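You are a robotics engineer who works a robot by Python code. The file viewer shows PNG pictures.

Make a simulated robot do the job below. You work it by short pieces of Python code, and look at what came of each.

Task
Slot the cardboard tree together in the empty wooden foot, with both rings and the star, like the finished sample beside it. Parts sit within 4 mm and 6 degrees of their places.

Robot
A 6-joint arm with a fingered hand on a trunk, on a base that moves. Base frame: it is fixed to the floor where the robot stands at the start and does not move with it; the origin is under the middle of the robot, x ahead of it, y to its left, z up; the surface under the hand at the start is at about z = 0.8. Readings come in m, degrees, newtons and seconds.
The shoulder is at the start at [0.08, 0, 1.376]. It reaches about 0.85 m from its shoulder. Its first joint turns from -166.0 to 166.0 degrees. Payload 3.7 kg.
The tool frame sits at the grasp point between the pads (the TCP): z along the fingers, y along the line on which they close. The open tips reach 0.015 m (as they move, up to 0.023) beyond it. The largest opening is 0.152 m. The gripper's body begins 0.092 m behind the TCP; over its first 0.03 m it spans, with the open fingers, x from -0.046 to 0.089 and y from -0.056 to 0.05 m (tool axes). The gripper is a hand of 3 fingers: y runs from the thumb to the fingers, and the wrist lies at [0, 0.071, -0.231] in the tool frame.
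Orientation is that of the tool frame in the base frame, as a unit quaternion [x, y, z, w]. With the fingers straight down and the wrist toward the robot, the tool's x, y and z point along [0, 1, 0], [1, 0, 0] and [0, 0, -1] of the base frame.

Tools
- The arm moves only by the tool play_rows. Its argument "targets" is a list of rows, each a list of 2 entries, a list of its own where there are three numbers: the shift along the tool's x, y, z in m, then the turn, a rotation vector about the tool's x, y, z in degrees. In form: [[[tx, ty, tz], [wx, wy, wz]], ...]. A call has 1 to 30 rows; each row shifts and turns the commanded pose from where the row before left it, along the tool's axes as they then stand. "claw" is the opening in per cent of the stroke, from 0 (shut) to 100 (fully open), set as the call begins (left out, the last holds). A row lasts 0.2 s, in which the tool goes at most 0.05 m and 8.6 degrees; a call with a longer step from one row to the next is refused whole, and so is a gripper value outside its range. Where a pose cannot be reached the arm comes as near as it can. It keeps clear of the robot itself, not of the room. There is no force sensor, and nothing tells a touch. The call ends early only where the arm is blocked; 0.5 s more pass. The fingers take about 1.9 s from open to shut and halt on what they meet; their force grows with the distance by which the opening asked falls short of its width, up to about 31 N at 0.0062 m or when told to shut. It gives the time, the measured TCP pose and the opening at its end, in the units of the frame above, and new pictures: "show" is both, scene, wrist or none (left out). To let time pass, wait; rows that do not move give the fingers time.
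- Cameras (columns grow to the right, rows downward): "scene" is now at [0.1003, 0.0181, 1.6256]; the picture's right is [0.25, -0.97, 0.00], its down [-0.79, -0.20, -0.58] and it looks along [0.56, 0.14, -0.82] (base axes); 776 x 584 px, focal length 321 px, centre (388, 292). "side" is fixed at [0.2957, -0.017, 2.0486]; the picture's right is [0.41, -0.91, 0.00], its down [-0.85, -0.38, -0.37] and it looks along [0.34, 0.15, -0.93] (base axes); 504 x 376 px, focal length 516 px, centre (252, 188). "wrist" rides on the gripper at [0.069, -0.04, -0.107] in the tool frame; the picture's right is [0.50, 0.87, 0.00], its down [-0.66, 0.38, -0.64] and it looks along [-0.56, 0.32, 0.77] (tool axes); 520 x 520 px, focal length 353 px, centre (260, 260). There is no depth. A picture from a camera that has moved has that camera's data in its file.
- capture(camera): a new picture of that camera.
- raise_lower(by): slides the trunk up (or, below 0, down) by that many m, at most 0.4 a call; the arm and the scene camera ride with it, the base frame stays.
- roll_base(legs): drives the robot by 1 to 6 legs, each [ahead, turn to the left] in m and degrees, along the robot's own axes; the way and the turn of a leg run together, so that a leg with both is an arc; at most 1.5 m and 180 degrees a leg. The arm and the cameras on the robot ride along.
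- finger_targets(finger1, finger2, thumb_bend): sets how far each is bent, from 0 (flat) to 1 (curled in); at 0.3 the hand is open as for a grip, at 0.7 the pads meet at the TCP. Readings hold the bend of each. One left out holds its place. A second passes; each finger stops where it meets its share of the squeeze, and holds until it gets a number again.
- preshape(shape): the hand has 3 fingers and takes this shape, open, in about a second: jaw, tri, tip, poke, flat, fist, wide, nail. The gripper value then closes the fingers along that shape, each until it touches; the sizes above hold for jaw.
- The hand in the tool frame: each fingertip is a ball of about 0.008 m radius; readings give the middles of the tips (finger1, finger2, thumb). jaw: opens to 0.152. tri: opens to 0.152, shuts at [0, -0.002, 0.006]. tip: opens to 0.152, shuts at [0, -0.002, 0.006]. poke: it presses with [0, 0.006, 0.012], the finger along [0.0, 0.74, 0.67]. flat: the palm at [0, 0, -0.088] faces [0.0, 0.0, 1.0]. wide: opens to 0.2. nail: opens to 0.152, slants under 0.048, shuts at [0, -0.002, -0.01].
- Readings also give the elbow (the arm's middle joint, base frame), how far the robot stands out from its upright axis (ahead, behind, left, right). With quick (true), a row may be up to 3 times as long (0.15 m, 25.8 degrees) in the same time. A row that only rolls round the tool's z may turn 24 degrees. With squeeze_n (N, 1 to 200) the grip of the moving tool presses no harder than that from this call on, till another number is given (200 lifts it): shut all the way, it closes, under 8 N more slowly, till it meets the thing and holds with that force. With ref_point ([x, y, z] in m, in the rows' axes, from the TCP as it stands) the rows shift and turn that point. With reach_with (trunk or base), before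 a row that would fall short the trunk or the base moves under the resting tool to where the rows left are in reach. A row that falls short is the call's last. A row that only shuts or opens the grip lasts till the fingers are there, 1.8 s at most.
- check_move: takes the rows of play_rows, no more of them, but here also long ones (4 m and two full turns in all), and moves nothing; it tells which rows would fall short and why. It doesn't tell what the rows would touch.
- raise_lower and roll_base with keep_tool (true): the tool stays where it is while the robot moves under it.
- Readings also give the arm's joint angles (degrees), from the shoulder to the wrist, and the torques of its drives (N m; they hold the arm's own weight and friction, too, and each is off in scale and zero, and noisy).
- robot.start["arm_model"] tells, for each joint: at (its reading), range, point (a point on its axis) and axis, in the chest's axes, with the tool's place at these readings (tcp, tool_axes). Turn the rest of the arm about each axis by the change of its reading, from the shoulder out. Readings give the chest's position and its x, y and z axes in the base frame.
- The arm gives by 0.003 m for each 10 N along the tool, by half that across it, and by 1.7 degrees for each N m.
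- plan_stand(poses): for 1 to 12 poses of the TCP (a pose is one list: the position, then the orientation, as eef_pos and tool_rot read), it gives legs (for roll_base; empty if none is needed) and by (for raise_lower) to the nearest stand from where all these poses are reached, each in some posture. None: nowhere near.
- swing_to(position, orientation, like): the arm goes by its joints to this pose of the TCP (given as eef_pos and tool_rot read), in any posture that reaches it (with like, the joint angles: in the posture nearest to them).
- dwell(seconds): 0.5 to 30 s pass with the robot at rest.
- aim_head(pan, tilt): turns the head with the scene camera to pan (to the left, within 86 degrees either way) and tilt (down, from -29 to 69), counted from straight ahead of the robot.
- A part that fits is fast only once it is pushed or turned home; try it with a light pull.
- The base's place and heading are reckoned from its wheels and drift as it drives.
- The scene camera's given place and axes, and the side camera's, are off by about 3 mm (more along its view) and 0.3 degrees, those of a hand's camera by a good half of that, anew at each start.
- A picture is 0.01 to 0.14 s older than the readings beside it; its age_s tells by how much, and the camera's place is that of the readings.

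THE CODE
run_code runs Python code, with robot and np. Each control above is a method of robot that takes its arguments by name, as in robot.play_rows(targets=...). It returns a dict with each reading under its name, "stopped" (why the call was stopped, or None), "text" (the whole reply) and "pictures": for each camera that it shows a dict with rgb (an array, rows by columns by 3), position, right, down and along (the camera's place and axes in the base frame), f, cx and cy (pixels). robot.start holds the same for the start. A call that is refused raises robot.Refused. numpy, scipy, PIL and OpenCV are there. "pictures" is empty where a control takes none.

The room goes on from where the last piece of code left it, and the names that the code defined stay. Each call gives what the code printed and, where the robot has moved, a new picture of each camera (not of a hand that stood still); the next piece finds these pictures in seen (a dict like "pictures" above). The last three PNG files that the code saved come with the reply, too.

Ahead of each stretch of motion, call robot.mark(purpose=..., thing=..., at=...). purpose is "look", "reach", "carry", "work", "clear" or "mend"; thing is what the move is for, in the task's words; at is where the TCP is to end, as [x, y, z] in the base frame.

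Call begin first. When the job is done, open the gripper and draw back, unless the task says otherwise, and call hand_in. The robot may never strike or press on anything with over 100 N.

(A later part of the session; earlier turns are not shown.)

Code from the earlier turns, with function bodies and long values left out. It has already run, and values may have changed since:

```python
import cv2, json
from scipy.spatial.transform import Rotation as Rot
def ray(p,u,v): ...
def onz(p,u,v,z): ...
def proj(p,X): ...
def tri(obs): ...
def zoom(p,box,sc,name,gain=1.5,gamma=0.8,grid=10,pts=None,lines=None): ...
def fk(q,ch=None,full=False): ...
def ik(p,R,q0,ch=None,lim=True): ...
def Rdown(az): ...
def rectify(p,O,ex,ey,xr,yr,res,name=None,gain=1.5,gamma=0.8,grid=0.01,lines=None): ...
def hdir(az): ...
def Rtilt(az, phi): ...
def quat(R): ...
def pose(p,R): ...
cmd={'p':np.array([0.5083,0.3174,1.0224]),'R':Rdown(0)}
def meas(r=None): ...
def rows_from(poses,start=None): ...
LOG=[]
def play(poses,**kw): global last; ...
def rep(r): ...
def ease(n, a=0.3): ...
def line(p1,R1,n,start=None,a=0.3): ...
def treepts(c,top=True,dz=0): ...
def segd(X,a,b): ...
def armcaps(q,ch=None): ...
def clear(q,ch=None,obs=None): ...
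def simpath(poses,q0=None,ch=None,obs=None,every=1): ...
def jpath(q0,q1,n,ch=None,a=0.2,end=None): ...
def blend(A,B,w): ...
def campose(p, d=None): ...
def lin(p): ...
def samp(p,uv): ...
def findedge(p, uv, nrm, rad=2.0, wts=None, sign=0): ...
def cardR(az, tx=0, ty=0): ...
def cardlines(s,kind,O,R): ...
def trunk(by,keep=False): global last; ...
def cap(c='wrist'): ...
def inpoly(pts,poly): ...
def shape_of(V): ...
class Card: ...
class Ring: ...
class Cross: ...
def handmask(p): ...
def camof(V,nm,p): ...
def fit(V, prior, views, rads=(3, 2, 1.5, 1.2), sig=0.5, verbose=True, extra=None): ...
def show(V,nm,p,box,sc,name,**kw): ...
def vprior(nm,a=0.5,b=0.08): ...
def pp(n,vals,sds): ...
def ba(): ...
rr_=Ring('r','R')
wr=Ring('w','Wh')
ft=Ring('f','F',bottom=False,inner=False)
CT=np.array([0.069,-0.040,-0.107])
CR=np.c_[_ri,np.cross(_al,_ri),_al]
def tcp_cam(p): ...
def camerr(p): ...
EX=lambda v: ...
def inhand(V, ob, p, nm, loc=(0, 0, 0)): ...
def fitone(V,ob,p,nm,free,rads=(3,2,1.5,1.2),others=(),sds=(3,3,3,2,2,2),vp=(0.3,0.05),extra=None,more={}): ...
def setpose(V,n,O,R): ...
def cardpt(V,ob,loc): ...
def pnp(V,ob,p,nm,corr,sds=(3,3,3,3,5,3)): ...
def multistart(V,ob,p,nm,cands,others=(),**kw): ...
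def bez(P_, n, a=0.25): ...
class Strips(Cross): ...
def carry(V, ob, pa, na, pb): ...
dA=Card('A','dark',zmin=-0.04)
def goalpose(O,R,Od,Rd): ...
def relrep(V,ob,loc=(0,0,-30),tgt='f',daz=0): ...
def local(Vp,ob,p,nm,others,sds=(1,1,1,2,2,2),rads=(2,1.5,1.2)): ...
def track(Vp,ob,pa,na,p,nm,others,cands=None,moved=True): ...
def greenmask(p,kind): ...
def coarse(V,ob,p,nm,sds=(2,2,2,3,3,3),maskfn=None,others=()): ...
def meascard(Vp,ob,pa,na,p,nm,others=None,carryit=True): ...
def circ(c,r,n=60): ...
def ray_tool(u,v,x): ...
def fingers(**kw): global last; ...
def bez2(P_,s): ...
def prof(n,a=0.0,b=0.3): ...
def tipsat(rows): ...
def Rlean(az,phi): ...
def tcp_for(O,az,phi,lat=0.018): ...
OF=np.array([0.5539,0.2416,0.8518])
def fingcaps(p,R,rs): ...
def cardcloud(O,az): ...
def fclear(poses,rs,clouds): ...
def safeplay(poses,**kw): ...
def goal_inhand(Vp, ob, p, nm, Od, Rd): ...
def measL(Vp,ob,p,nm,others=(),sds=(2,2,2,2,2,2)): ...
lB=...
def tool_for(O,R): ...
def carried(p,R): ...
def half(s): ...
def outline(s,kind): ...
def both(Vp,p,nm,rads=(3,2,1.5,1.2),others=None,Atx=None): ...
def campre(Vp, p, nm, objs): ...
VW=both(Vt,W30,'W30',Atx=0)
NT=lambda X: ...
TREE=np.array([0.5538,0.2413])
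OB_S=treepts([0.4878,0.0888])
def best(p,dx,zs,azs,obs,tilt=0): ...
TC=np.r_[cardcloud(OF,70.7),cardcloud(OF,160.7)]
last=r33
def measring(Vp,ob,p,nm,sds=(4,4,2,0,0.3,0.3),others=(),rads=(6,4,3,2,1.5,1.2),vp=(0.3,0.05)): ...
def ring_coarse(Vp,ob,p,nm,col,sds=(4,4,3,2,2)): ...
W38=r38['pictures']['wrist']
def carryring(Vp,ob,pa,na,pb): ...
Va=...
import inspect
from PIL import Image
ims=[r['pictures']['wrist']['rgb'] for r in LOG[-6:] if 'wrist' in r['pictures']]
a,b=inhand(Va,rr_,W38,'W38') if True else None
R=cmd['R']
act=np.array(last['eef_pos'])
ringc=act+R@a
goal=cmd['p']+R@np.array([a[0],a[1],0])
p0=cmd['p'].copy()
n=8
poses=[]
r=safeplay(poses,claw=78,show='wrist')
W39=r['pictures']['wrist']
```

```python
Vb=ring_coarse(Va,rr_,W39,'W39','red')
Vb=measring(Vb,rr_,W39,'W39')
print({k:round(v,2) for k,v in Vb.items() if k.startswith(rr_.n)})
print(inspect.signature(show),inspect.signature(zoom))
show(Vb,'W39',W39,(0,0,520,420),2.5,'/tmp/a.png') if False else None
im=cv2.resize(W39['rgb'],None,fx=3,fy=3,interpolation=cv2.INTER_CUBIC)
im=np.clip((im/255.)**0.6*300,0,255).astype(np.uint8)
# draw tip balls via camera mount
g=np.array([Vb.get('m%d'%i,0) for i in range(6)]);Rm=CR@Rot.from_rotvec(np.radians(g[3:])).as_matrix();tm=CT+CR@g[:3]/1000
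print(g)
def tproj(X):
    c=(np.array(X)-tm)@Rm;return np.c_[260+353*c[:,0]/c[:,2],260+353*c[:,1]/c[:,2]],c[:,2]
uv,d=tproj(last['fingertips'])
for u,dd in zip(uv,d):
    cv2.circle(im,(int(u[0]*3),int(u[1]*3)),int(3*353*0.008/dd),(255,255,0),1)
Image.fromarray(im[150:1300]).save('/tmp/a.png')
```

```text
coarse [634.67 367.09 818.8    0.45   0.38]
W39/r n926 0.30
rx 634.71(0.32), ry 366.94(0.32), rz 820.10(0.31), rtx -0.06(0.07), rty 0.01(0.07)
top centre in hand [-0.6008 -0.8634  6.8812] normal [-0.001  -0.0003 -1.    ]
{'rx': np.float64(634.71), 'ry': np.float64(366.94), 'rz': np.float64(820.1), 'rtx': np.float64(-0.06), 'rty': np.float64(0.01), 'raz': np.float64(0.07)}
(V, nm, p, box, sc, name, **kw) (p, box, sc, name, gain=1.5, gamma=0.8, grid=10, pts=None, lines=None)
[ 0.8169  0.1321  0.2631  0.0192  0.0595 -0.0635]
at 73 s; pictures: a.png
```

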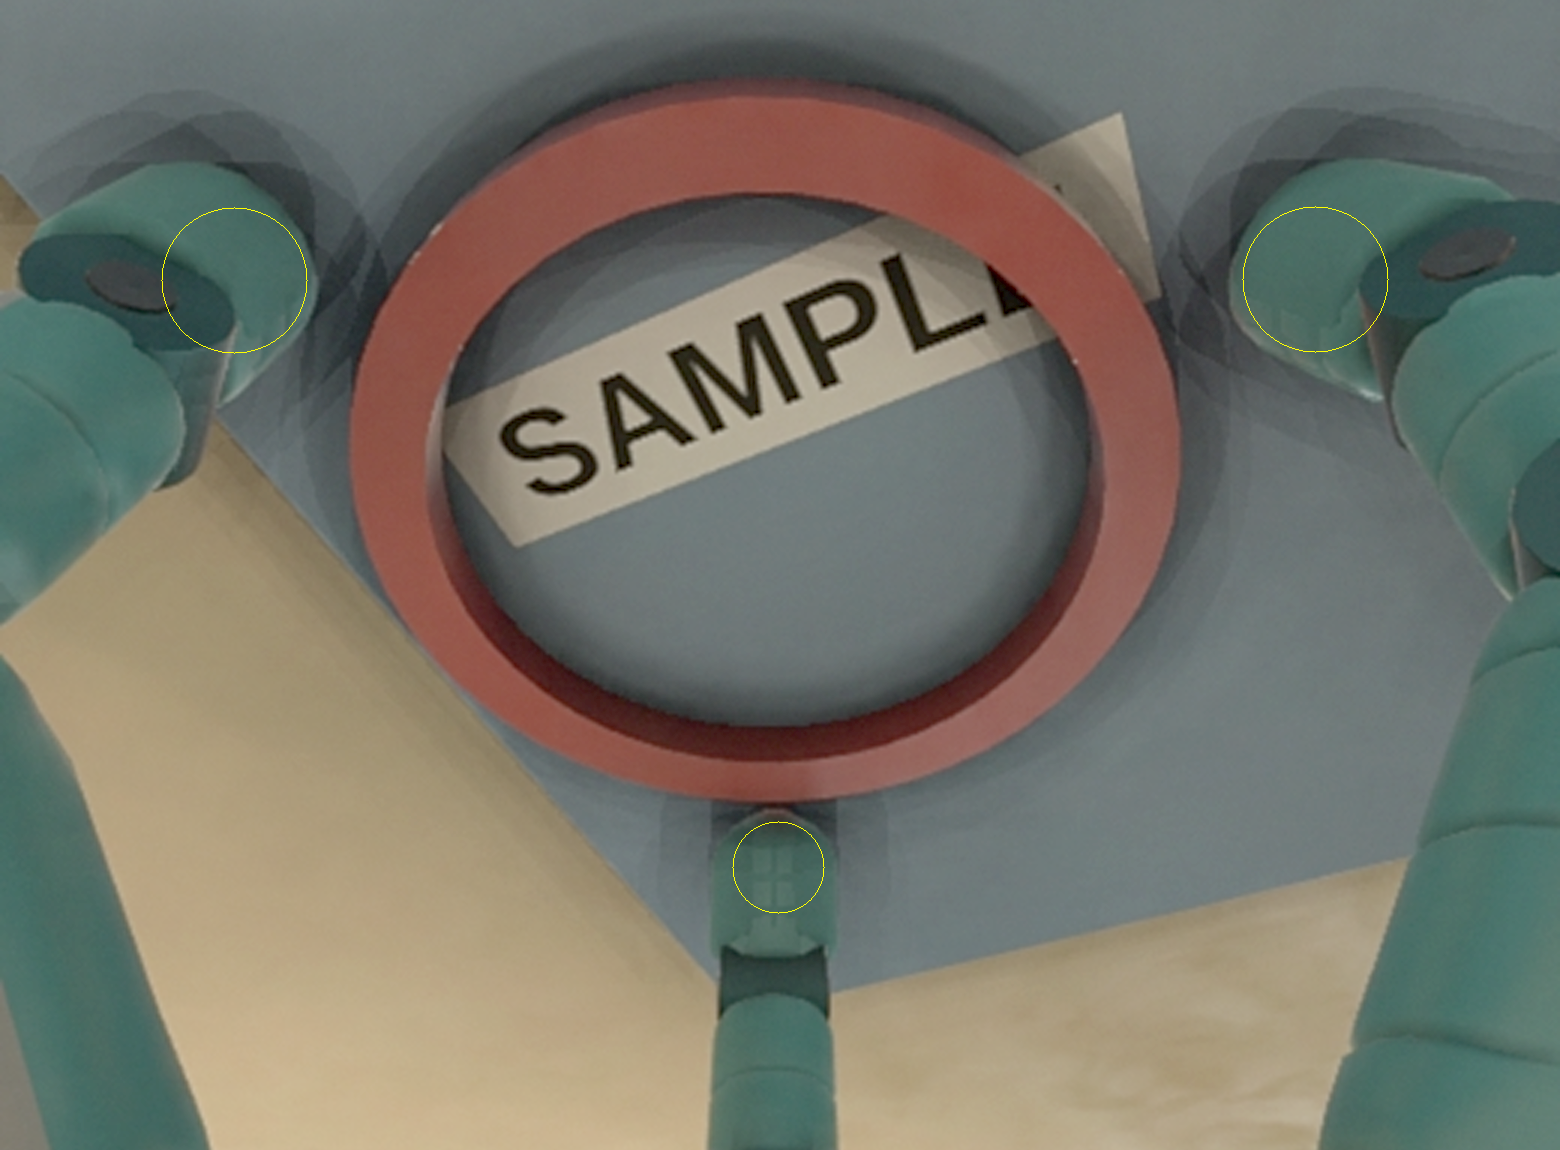

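```python
goal=cmd['p'].copy();goal[2]=0.8258
robot.mark(purpose='mend',thing='red ring',at=goal.tolist())
r=safeplay([(goal,cmd['R'])]*4,claw=60,squeeze_n=2.5,show='wrist')
W40=r['pictures']['wrist']
T=np.array(r['fingertips']);print(np.hypot(T[:,0],T[:,1])*1000)
Vc=measring(Vb,rr_,W40,'W40')
a,_=inhand(Vc,rr_,W40,'W40');print('dist',np.hypot(*(T[:,:2]-a[:2]).T)*1000)
```

```text
stopped None t 74.0 pos [0.6338 0.3638 0.8281] err mm [ 1.3 -2.5  2.3] rot err [-0.09  0.07 -0.42] w 0.1001
 q [-38.1, 52.9, 0.0, 41.5, -16.1, -57.6, -154.3] chest [0.0478, -0.0005, 1.2507] tips [[0.05, 0.0291, 0.0062], [-0.0497, 0.0277, 0.0055], [-0.0002, -0.061, 0.0062]] bend [0.44, 0.44, 0.43] tq [0.69, 13.01, -0.94, 3.66, -0.35, 0.91, 0.0]
[57.8516 56.898  61.0003]
W40/r n862 0.33
rx 636.89(0.32), ry 366.55(0.32), rz 820.30(0.31), rtx -0.15(0.07), rty -0.10(0.07)
top centre in hand [ 0.779  -2.6168  6.9623] normal [-0.0028  0.003  -1.    ]
dist [58.5548 58.8833 58.3914]
at 74 s; pictures: scene, wrist, side
```

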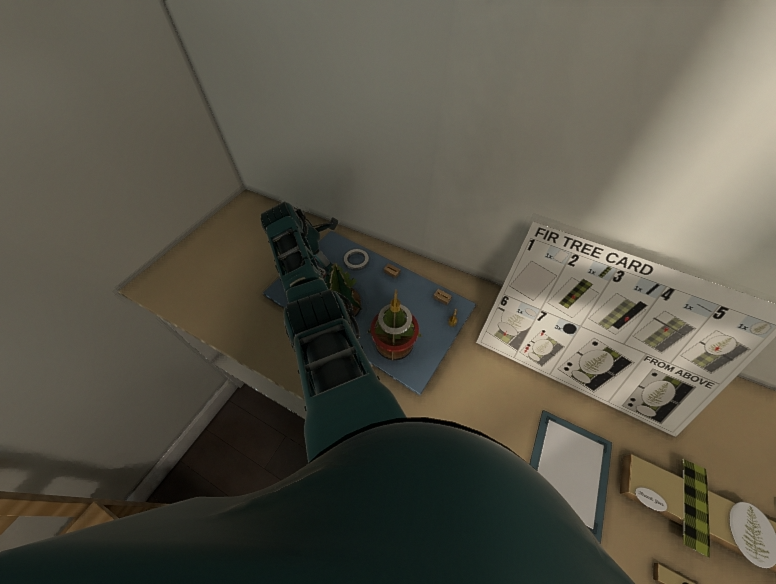

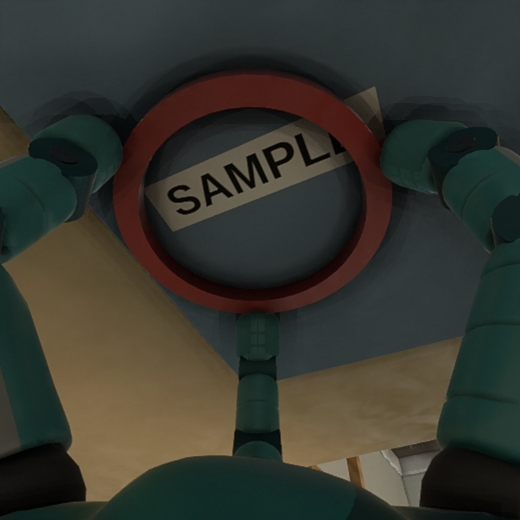

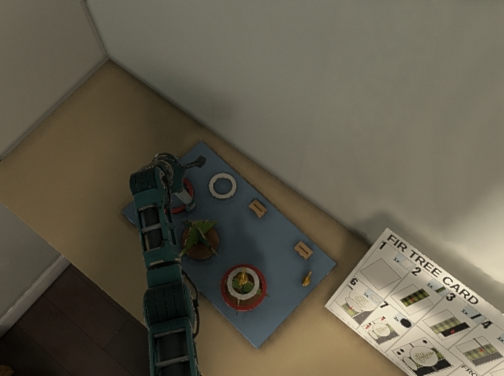

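```python
import time
def bright(a,sc=4): 
    im=cv2.resize(a,None,fx=sc,fy=sc,interpolation=cv2.INTER_CUBIC);return np.clip((im/255.)**0.6*330,0,255).astype(np.uint8)
A=W40['rgb']
Image.fromarray(np.hstack([bright(A[90:230,10:170],4),bright(A[270:410,200:320],4),bright(A[90:230,340:500],4)])).save('/tmp/a.png')
r=robot.capture(camera='wrist');print(r['t'],r['eef_pos'],r['fingertips'],r['joint torques'])
```

```text
Traceback (most recent call last):
  File "code77", line 6, in <module>
    r=robot.capture(camera='wrist');print(r['t'],r['eef_pos'],r['fingertips'],r['joint torques'])
                                          ~^^^^^
KeyError: 't'
at 74 s; pictures: a.png
```

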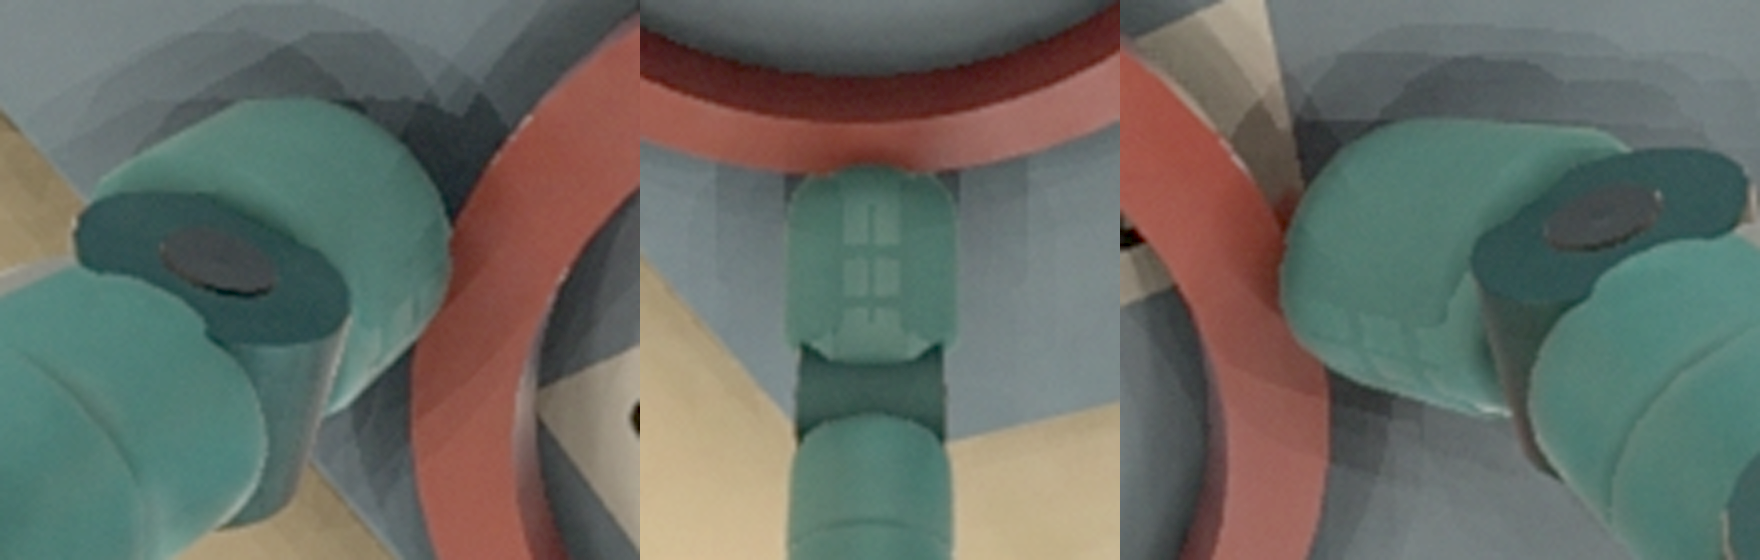

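```python
goal=cmd['p'].copy();goal[2]=0.8365
robot.mark(purpose='carry',thing='red ring',at=goal.tolist())
r=safeplay(line(goal,cmd['R'],3),show='wrist')
W41=r['pictures']['wrist'];t0=time.time()
ps=[W41]
for k in range(3):
    time.sleep(0.6);ps.append(cap('wrist'))
T=np.array(r['fingertips']);print(np.hypot(T[:,0],T[:,1])*1000)
for k,p in enumerate(ps):
    Vn=carryring(Vc,rr_,W40,'W40',p)
    Vn=ring_coarse(Vn,rr_,p,'W41_%d'%k,'red');Vn=measring(Vn,rr_,p,'W41_%d'%k,sds=(4,4,4,0,3,3))
```

```text
stopped None t 75.0 pos [0.634  0.3646 0.8348] err mm [ 1.5 -1.7 -1.7] rot err [-0.    0.   -0.33] w 0.0997
 q [-38.1, 52.5, 0.0, 44.2, -15.9, -59.7, -155.1] chest [0.0485, -0.0005, 1.2504] tips [[0.05, 0.0291, 0.0062], [-0.0497, 0.0277, 0.0055], [0.0001, -0.0621, 0.0062]] bend [0.44, 0.45, 0.43] tq [-0.91, 13.91, -0.74, 4.52, -0.41, 0.77, 0.03]
[57.8516 56.898  62.1001]
coarse [636.81 365.81 824.48   0.51  -2.3 ]
W41_0/r n877 0.39
rx 636.92(0.32), ry 365.65(0.32), rz 827.23(0.31), rtx -0.30(0.08), rty 0.17(0.08)
top centre in hand [ 0.7888 -2.865   7.3093] normal [-0.004  -0.0054 -1.    ]
coarse [637.12 365.62 824.12  -1.03  -3.99]
W41_1/r n541 0.60
rx 637.28(0.32), ry 365.93(0.32), rz 823.22(0.32), rtx -1.68(0.10), rty -4.71(0.09)
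top centre in hand [ 0.6204 -3.2872 11.3356] normal [-0.0512  0.0693 -0.9963]
coarse [636.82 365.86 824.16   0.55  -2.71]
W41_2/r n875 0.39
rx 636.93(0.32), ry 365.64(0.32), rz 827.21(0.31), rtx -0.26(0.08), rty 0.18(0.08)
top centre in hand [ 0.8069 -2.8662  7.3222] normal [-0.0032 -0.0053 -1.    ]
coarse [636.94 365.78 824.17  -0.07  -3.23]
W41_3/r n859 0.39
rx 636.95(0.32), ry 365.66(0.32), rz 827.22(0.31), rtx -0.32(0.08), rty 0.21(0.08)
top centre in hand [ 0.7848 -2.8945  7.317 ] normal [-0.004  -0.0061 -1.    ]
at 75 s; pictures: scene, wrist, side
```

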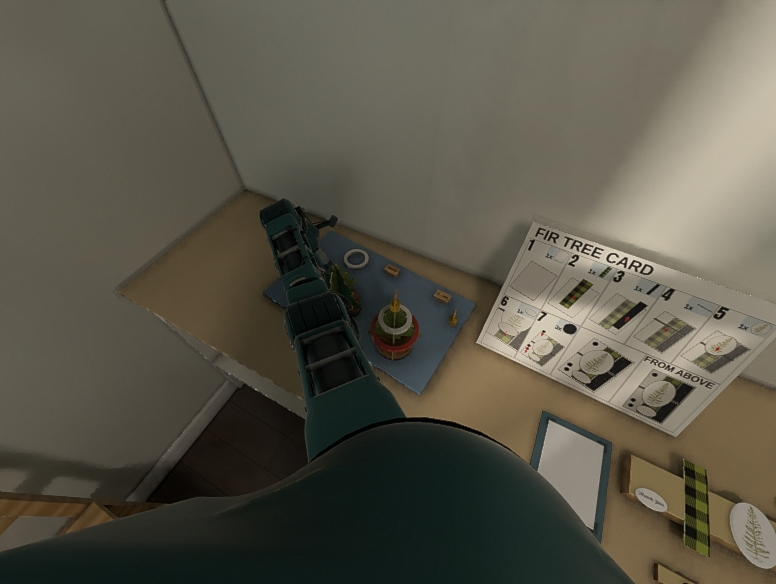

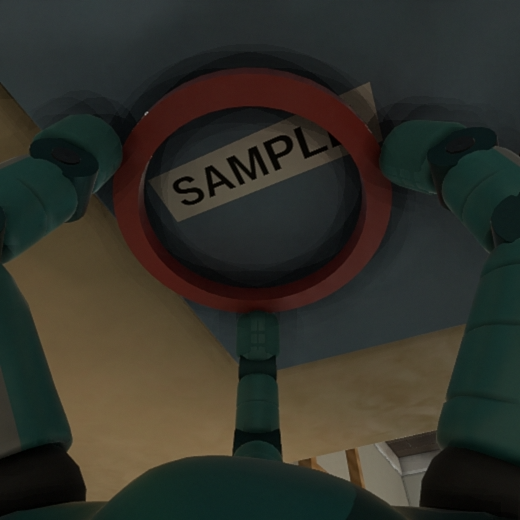

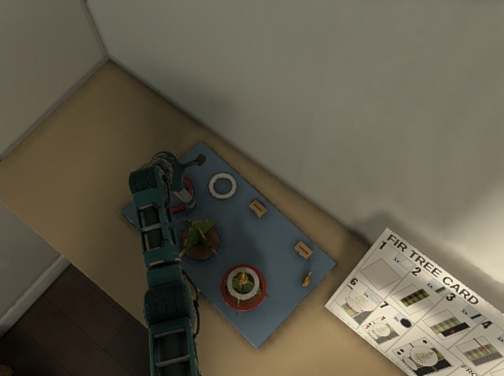

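```python
Vd=dict(Vn);W41=ps[3]
r=robot.dwell(seconds=1.5);last=r;LOG.append(r);rep(r)
W42=cap('wrist')
Vn=carryring(Vd,rr_,W41,'W41_3',W42);Vn=measring(Vn,rr_,W42,'W42',sds=(4,4,4,0,3,3))
Image.fromarray(bright(W42['rgb'],2)).save('/tmp/a.png')
```

```text
stopped None t 76.5 pos [0.6337 0.3646 0.8346] err mm [ 1.2 -1.7 -1.9] rot err [-0.    0.   -0.33] w 0.0997
 q [-38.1, 52.5, 0.0, 44.1, -15.9, -59.6, -155.0] chest [0.0483, -0.0005, 1.2504] tips [[0.05, 0.0291, 0.0062], [-0.0497, 0.0277, 0.0055], [0.0001, -0.0621, 0.0062]] bend [0.44, 0.45, 0.43] tq [-0.58, 14.29, -0.8, 4.07, -0.25, 0.79, -0.02]
W42/r n882 0.40
rx 636.72(0.32), ry 365.62(0.32), rz 827.04(0.31), rtx -0.30(0.07), rty 0.19(0.08)
top centre in hand [ 0.7982 -2.8753  7.3048] normal [-0.0036 -0.0055 -1.    ]
at 77 s; pictures: scene, wrist, side, a.png
```

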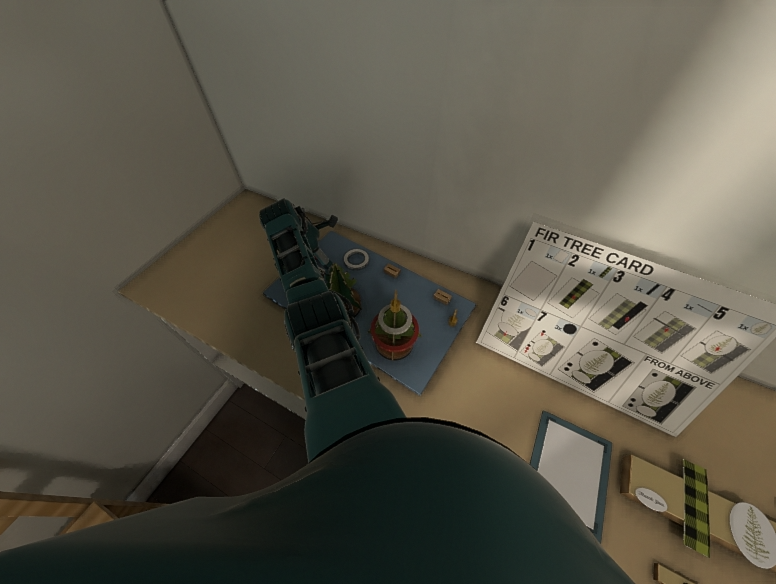

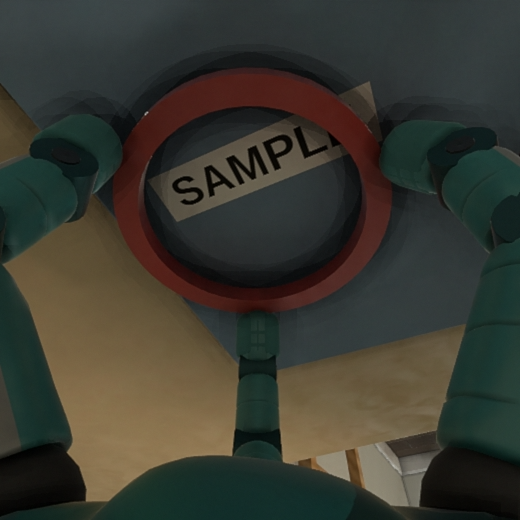

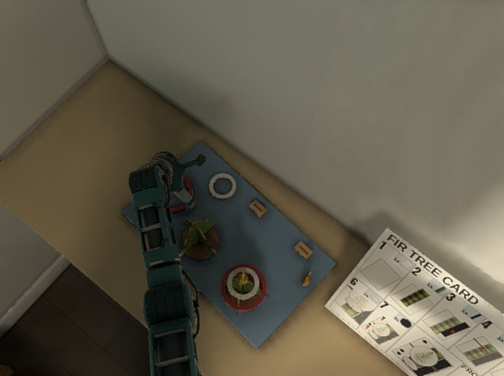

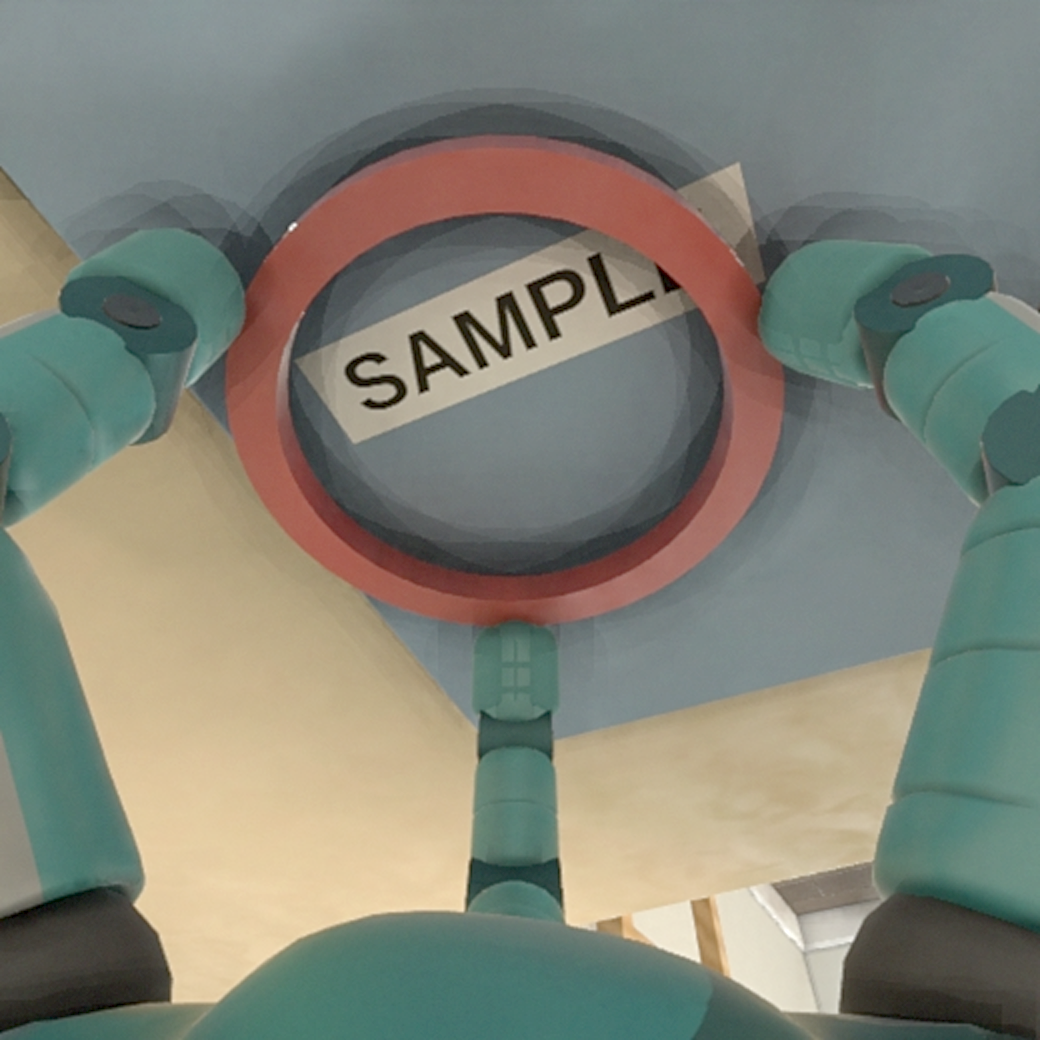

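```python
Ve=dict(Vn);HR,_=inhand(Ve,rr_,W42,'W42')
print({k:round(float(v),2) for k,v in VW.items() if k[:2] in('lB','dA') or k[0] in 'AB'})
print(dA.n,lB.n,TREE,OF)
from scipy.interpolate import CubicSpline,PchipInterpolator
def spl(pts,n,azs,a=0.3,b=0.3,R=Rdown):
    pts=np.array(pts,float);d=np.r_[0,np.cumsum(np.linalg.norm(np.diff(pts,axis=0),axis=1))]
    cs=PchipInterpolator(d,pts);u=np.linspace(0,d[-1],400);P=cs(u);L=np.r_[0,np.cumsum(np.linalg.norm(np.diff(P,axis=0),axis=1))]
    az=PchipInterpolator(d,azs)
    uu=np.interp(prof(n,a,b)*L[-1],L,u)
    return [(cs(x),R(float(az(x)))) for x in uu]
Rt=Rdown(175.7);tc=np.array([0.5543,0.2414,0])-Rt@np.r_[HR[:2],0]-[0.0013,0,0]
p0=cmd['p'];d=tc[:2]-p0[:2]
P=lambda s,z:np.r_[p0[:2]+d*s,z]
poses=spl([p0,P(0.02,0.89),P(0.14,0.955),P(0.45,0.998),P(0.8,1.002),P(0.98,0.985),P(1,0.955)],22,[197,193,186,179,176,175.7,175.7])
print(np.round([np.r_[p,np.degrees(np.arctan2(R[1,1],R[0,1]))] for p,R in poses],3))
print(fclear(poses,(0.058,0.057,0.062),{'TC':TC,'S':OB_S}))
th=np.linspace(0,2*np.pi,60);RC=np.array([[r*np.cos(t)+HR[0],r*np.sin(t)+HR[1],0.015] for t in th for r in(0.0433,0.0527)])
from scipy.spatial import cKDTree
kt=cKDTree(TC);print([int(1000*kt.query(p+RC@R.T)[0].min()) for p,R in poses])
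simpath(poses,every=3)
print(robot.check_move(targets=rows_from(poses))['text'][:200])
```

```text
{'Ax': 553.66, 'Ay': 240.93, 'Az': 852.0, 'Aaz': 71.13, 'Atx': -0.22, 'Aty': -0.11, 'Bx': 553.6, 'By': 241.11, 'Bz': 852.11, 'Baz': 160.87, 'Btx': -0.34, 'Bty': 0.22}
A B [0.5538 0.2413] [0.5539 0.2416 0.8518]
[[   0.632    0.366    0.84  -163.245]
 [   0.632    0.366    0.847 -163.672]
 [   0.632    0.366    0.856 -164.31 ]
 [   0.632    0.365    0.868 -165.194]
 [   0.631    0.364    0.883 -166.369]
 [   0.63     0.363    0.9   -167.889]
 [   0.628    0.36     0.917 -169.577]
 [   0.626    0.356    0.934 -171.395]
 [   0.622    0.351    0.95  -173.359]
 [   0.618    0.344    0.965 -175.416]
 [   0.612    0.335    0.979 -177.365]
 [   0.604    0.324    0.991 -179.241]
 [   0.596    0.311    0.998  179.027]
 [   0.586    0.296    1.     177.666]
 [   0.576    0.282    1.001  176.622]
 [   0.567    0.267    1.002  176.001]
 [   0.558    0.254    0.996  175.792]
 [   0.552    0.245    0.986  175.702]
 [   0.551    0.243    0.975  175.7  ]
 [   0.55     0.243    0.966  175.7  ]
 [   0.55     0.242    0.959  175.7  ]
 [   0.55     0.242    0.955  175.7  ]]
{'TC': [33, 34, 34, 34, 37, 39, 41, 40, 39, 38, 33, 25, 15, 8, 12, 23, 34, 39, 37, 33, 31, 29], 'S': [178, 179, 181, 182, 184, 187, 188, 187, 187, 184, 175, 165, 152, 137, 120, 104, 88, 77, 72, 68, 67, 66]}
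[45, 42, 38, 36, 38, 43, 48, 49, 48, 48, 44, 36, 25, 12, 10, 15, 25, 31, 28, 24, 21, 20]
0 [0.632 0.366 0.84 ] [ -31.  -34.   13.  -33.  -26. -141.] err 297.0 clear obs 0.035 wall 0.033
1 [0.632 0.366 0.847] [ -32.  -33.   13.  -34.  -26. -139.] err 295.6 clear obs 0.035 wall 0.033
2 [0.632 0.366 0.856] [ -32.  -33.   13.  -35.  -26. -138.] err 293.5 clear obs 0.035 wall 0.033
3 [0.632 0.365 0.868] [ -32.  -33.   13.  -36.  -26. -136.] err 290.9 clear obs 0.035 wall 0.033
4 [0.631 0.364 0.883] [ -32.  -33.   13.  -38.  -26. -133.] err 287.7 clear obs 0.036 wall 0.034
5 [0.63  0.363 0.9  ] [ -32.  -32.   13.  -40.  -26. -129.] err 283.9 clear obs 0.037 wall 0.035
6 [0.628 0.36  0.917] [ -32.  -32.   13.  -42.  -26. -125.] err 280.3 clear obs 0.040 wall 0.037
7 [0.626 0.356 0.934] [ -33.  -32.   13.  -45.  -26. -121.] err 276.8 clear obs 0.040 wall 0.039
8 [0.622 0.351 0.95 ] [ -33.  -32.   13.  -47.  -27. -117.] err 273.5 clear obs 0.042 wall 0.041
9 [0.618 0.344 0.965] [ -33.  -32.   13.  -49.  -27. -113.] err 270.7 clear obs 0.046 wall 0.044
10 [0.612 0.335 0.979] [ -33.  -33.   13.  -51.  -27. -109.] err 268.5 clear obs 0.050 wall 0.048
11 [0.604 0.324 0.991] [ -33.  -34.   13.  -53.  -27. -105.] err 267.1 clear obs 0.050 wall 0.052
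12 [0.596 0.311 0.998] [ -32.  -35.   13.  -55.  -27. -102.] err 267.4 clear obs 0.051 wall 0.055
13 [0.586 0.296 1.   ] [-32. -36.  13. -57. -27. -99.] err 269.3 clear obs 0.051 wall 0.058
14 [0.576 0.282 1.001] [-31. -38.  13. -59. -26. -96.] err 271.6 clear obs 0.047 wall 0.060
15 [0.567 0.267 1.002] [-30. -40.  13. -61. -26. -94.] err 274.3 clear obs 0.042 wall 0.061
16 [0.558 0.254 0.996] [-29. -42.  13. -63. -25. -93.] err 278.6 clear obs 0.037 wall 0.062
17 [0.552 0.245 0.986] [-29. -43.  13. -64. -24. -93.] err 283.2 clear obs 0.034 wall 0.061
18 [0.551 0.243 0.975] [-29. -44.  13. -63. -24. -94.] err 286.8 clear obs 0.034 wall 0.060
19 [0.55  0.243 0.966] [-29. -44.  13. -62. -25. -94.] err 289.4 clear obs 0.034 wall 0.059
20 [0.55  0.242 0.959] [-29. -44.  13. -62. -25. -95.] err 291.1 clear obs 0.035 wall 0.059
21 [0.55  0.242 0.955] [-29. -45.  13. -62. -25. -95.] err 292.2 clear obs 0.035 wall 0.059
every row is in reach
fingertips at the last pose, as now bent (base frame): [[0.519, 0.193, 0.949], [0.528, 0.292, 0.949], [0.614, 0.236, 0.949]]
at 77 s; pictures: scene, wrist, side
```

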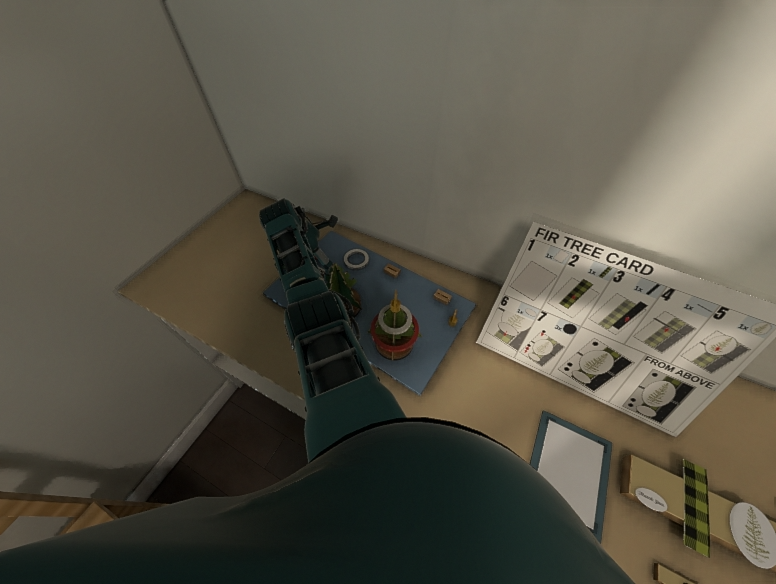

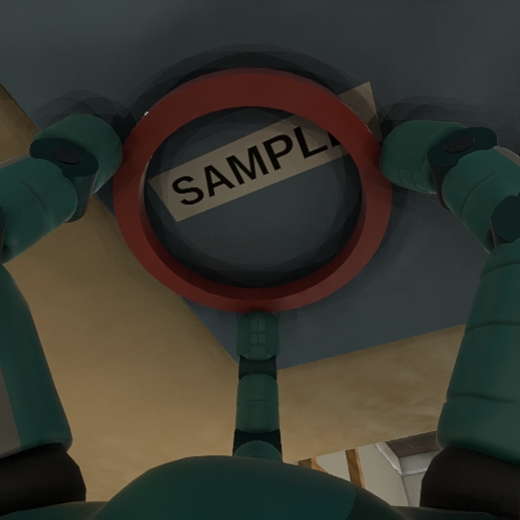

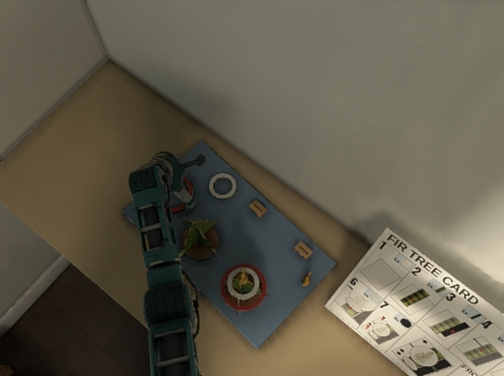

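```python
am=robot.start['arm_model'];print({k:v for k,v in am.items() if k in('tcp','tool_axes')} if isinstance(am,dict) else am)
p0=np.array(am['tcp']);print(fk(np.array(last['joint angles']),np.array(last['chest position']))[0],last['eef_pos'])
import dis
G=set()
def gl(c):
    for i in dis.get_instructions(c):
        if i.opname=='LOAD_GLOBAL': G.add(i.argval)
    for k in c.co_consts:
        if hasattr(k,'co_code'): gl(k)
for k,v in list(globals().items()):
    if inspect.isfunction(v) and v.__code__.co_filename.startswith('code') : gl(v.__code__)
    if inspect.isclass(v) and getattr(v,'__module__','')==__name__:
        for m in vars(v).values():
            if inspect.isfunction(m): gl(m.__code__)
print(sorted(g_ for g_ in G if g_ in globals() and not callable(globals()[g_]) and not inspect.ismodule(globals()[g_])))
simpath(poses,every=3,obs=np.vstack([OB_S,TC]))
```

```text
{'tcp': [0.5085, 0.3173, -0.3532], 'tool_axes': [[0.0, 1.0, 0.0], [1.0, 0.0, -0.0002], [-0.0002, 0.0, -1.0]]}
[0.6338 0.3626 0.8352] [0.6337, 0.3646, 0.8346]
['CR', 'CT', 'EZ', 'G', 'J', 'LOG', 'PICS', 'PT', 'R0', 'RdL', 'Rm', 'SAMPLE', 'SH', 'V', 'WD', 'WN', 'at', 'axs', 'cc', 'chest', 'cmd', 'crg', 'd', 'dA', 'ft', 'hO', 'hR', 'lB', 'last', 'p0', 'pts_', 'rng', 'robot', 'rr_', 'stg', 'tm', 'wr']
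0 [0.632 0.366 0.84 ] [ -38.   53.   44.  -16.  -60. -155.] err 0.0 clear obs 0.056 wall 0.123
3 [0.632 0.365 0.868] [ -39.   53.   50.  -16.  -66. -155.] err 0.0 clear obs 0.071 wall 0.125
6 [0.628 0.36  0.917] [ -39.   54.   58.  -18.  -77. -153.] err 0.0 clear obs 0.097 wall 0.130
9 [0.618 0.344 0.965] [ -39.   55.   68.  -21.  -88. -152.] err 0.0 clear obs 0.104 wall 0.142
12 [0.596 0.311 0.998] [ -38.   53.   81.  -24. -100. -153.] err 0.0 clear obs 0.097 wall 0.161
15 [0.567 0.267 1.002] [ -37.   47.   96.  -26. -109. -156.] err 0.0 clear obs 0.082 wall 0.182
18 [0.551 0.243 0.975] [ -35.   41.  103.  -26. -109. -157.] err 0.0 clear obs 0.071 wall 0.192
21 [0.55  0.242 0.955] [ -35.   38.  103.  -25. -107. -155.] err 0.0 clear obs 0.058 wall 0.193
at 77 s; pictures: none, as the robot has not moved
```

```python
robot.mark(purpose='carry',thing='red ring',at=[float(tc[0]),float(tc[1]),0.889])
r=safeplay(poses,show='wrist')
W43=r['pictures']['wrist'];camerr(W43)
Image.fromarray(bright(W43['rgb'],2)).save('/tmp/a.png')
```

```text
stopped None t 81.4 pos [0.552  0.2391 0.9554] err mm [ 1.8 -3.3  0.4] rot err [-0.08 -0.08 -0.16] w 0.0993
 q [-34.9, 38.1, 0.0, 103.1, -25.2, -106.5, -155.6] chest [0.0482, -0.0006, 1.2504] tips [[0.05, 0.0291, 0.0062], [-0.0497, 0.0277, 0.0055], [-0.0001, -0.0608, 0.0062]] bend [0.44, 0.45, 0.43] tq [-0.52, 11.1, -0.8, 3.53, -0.34, 0.81, -0.06]
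cam-derived tcp [0.5519 0.2419 0.9547] minus cmd mm [ 1.67 -0.54 -0.28] rot [-0.09 -0.11 -0.05]
at 81 s; pictures: scene, wrist, side, a.png
```

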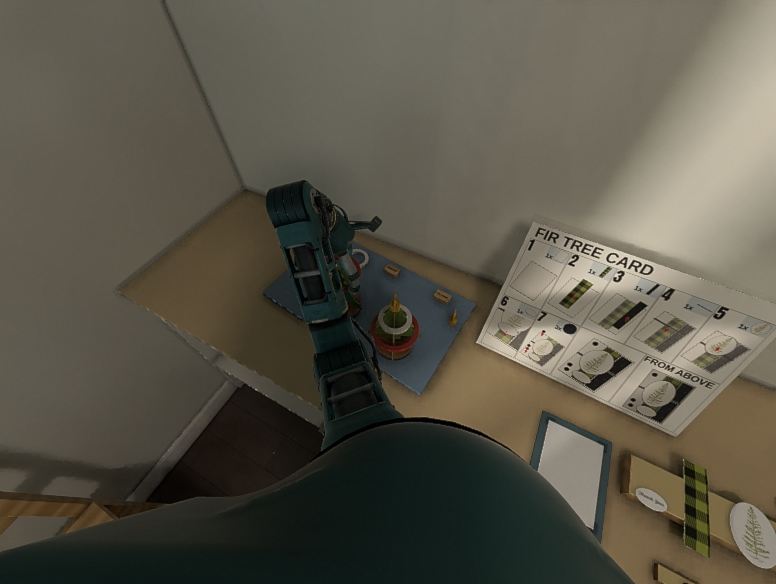

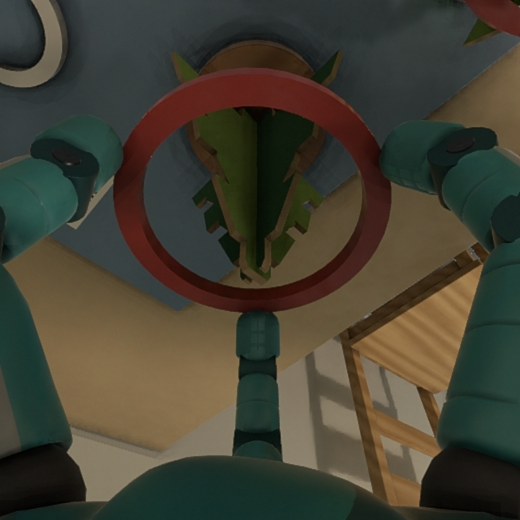

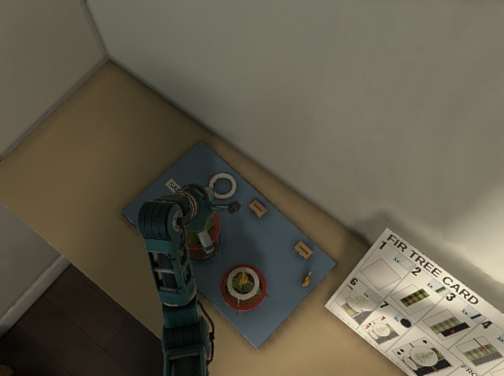

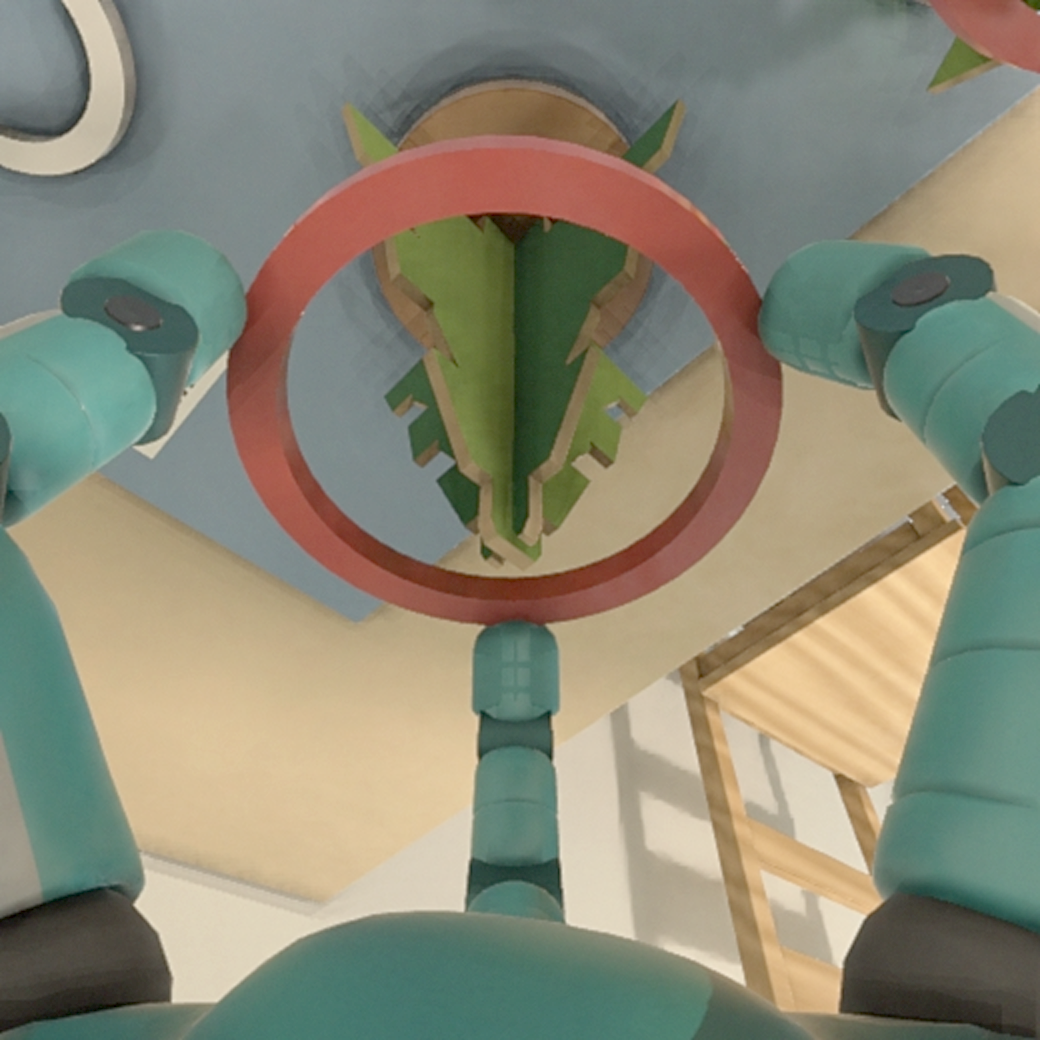

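```python
Vf=dict(VW);Vf.update({k:v for k,v in Ve.items() if k.startswith('r') or k.startswith('W42')})
Vf=carryring(Vf,rr_,W42,'W42',W43)
Vf=measring(Vf,rr_,W43,'W43',sds=(2,2,2,0,2,2),vp=(0.01,0.01))
HR,HRR=inhand(Vf,rr_,W43,'W43')
def treefit(Vp,p,nm,objs,rads=(5,3,2,1.5,1.2)):
    Vn=dict(Vp)
    pr={**vprior(nm,1.0,0.1),**pp('B',[Vn['B'+k] for k in['x','y','z','az','tx','ty']],(1.5,1.5,0.3,1,2,2)),**pp('A',[Vn['A'+k] for k in['x','y','z','az','tx','ty']],(1.5,1.5,0.3,1,2,2))}
    for ob in objs:
        if ob in (rr_,wr): pr.update(pp(ob.n,[Vn[ob.n+k] for k in['x','y','z','az','tx','ty']],(2,2,2,0,1,1)))
    def ex(v):
        e=[]
        for h in (-30,40,120): e+=list((cardpt(v,dA,(0,0,h))-cardpt(v,lB,(0,0,h)))*1000/0.5)
        return e+list((cardpt(v,dA,(0,0,-30))*1000-[553.9,241.5,821.85])/0.4)
    Vn=fit(Vn,pr,{nm:(p,[lB,dA,ft]+list(objs))},rads=rads,extra=ex)
    for h in (22,42,66,110,124): print(h,np.round((cardpt(Vn,dA,(0,0,h))+cardpt(Vn,lB,(0,0,h)))*500,2))
    return Vn
Vg=treefit(Vf,W43,'W43',[rr_,wr])
print('ring',rr_.pose(Vg)[0]*1000)
show(Vg,'W43',W43,(90,20,430,330),4,'/tmp/a.png')
```

```text
W43/r n867 0.40
rx 554.51(0.04), ry 240.76(0.03), rz 947.58(0.06), rtx -0.26(0.07), rty -0.25(0.07)
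top centre in hand [ 0.8958 -2.712   7.1439] normal [-0.0028  0.0026 -1.    ]
Traceback (most recent call last):
  File "code84", line 17, in <module>
    Vg=treefit(Vf,W43,'W43',[rr_,wr])
  File "code84", line 9, in treefit
    if ob in (rr_,wr): pr.update(pp(ob.n,[Vn[ob.n+k] for k in['x','y','z','az','tx','ty']],(2,2,2,0,1,1)))
                                          ~~^^^^^^^^
KeyError: 'waz'
at 81 s; pictures: none, as the robot has not moved
```

```python
for k in('waz','wtx','wty'): Vf.setdefault(k,0.)
Vg=treefit(Vf,W43,'W43',[rr_,wr])
print('ring',rr_.pose(Vg)[0]*1000)
show(Vg,'W43',W43,(90,20,430,330),4,'/tmp/a.png')
print({k:round(float(v),2) for k,v in Vg.items() if k.startswith('W43')})
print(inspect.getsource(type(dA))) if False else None
print({k:round(float(v),2) for k,v in Vg.items() if '_' not in k})
```

```text
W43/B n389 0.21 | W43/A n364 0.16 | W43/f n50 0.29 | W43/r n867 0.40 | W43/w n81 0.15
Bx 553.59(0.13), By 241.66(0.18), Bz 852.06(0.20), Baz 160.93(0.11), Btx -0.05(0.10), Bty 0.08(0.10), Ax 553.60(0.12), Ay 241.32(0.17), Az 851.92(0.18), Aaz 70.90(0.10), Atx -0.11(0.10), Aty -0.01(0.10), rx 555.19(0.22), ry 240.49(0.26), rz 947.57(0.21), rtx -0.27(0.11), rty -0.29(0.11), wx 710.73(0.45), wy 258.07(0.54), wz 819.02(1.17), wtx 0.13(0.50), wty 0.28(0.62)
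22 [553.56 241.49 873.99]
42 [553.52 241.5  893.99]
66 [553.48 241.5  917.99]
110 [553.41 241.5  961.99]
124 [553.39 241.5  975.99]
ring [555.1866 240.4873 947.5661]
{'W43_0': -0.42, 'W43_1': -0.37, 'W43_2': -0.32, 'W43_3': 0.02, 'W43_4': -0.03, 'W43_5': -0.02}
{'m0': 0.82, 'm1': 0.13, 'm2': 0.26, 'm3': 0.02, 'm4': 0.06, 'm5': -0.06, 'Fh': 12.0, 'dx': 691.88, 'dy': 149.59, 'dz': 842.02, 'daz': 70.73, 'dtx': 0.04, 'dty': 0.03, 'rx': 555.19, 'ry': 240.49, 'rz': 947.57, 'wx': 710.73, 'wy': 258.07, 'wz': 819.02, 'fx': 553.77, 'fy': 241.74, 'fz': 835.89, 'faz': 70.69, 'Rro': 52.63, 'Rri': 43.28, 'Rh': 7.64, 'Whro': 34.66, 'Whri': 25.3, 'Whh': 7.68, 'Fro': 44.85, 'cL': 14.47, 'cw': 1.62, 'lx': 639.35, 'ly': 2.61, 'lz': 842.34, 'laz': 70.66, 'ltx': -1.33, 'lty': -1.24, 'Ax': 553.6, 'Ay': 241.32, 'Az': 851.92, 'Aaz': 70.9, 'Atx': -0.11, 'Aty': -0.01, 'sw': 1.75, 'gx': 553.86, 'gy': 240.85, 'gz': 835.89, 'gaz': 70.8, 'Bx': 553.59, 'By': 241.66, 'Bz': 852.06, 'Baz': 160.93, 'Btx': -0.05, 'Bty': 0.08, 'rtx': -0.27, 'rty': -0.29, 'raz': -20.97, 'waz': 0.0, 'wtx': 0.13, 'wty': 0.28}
at 81 s; pictures: a.png
```

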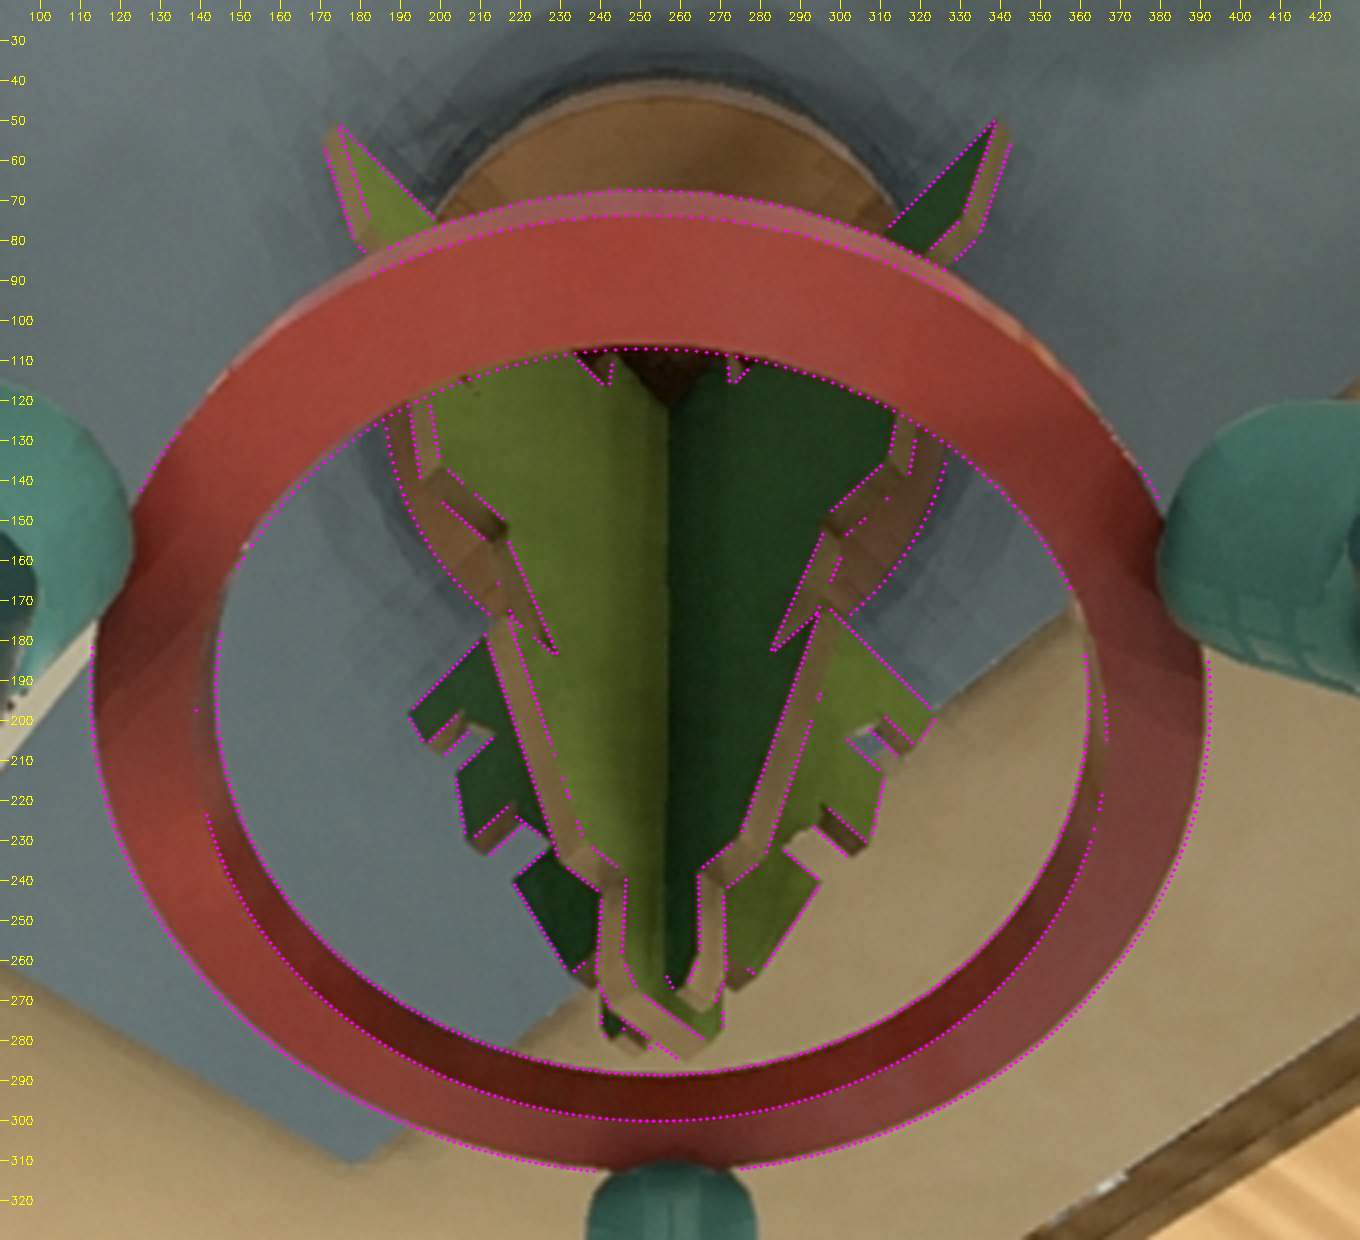

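```python
print({k:(np.round(v,4).tolist() if isinstance(v,np.ndarray) else v) for k,v in vars(dA).items() if not callable(v)} )
```

```text
{'n': 'A', 'kind': 'dark', 'zmin': -0.012, 'frame': None}
at 81 s; pictures: none, as the robot has not moved
```

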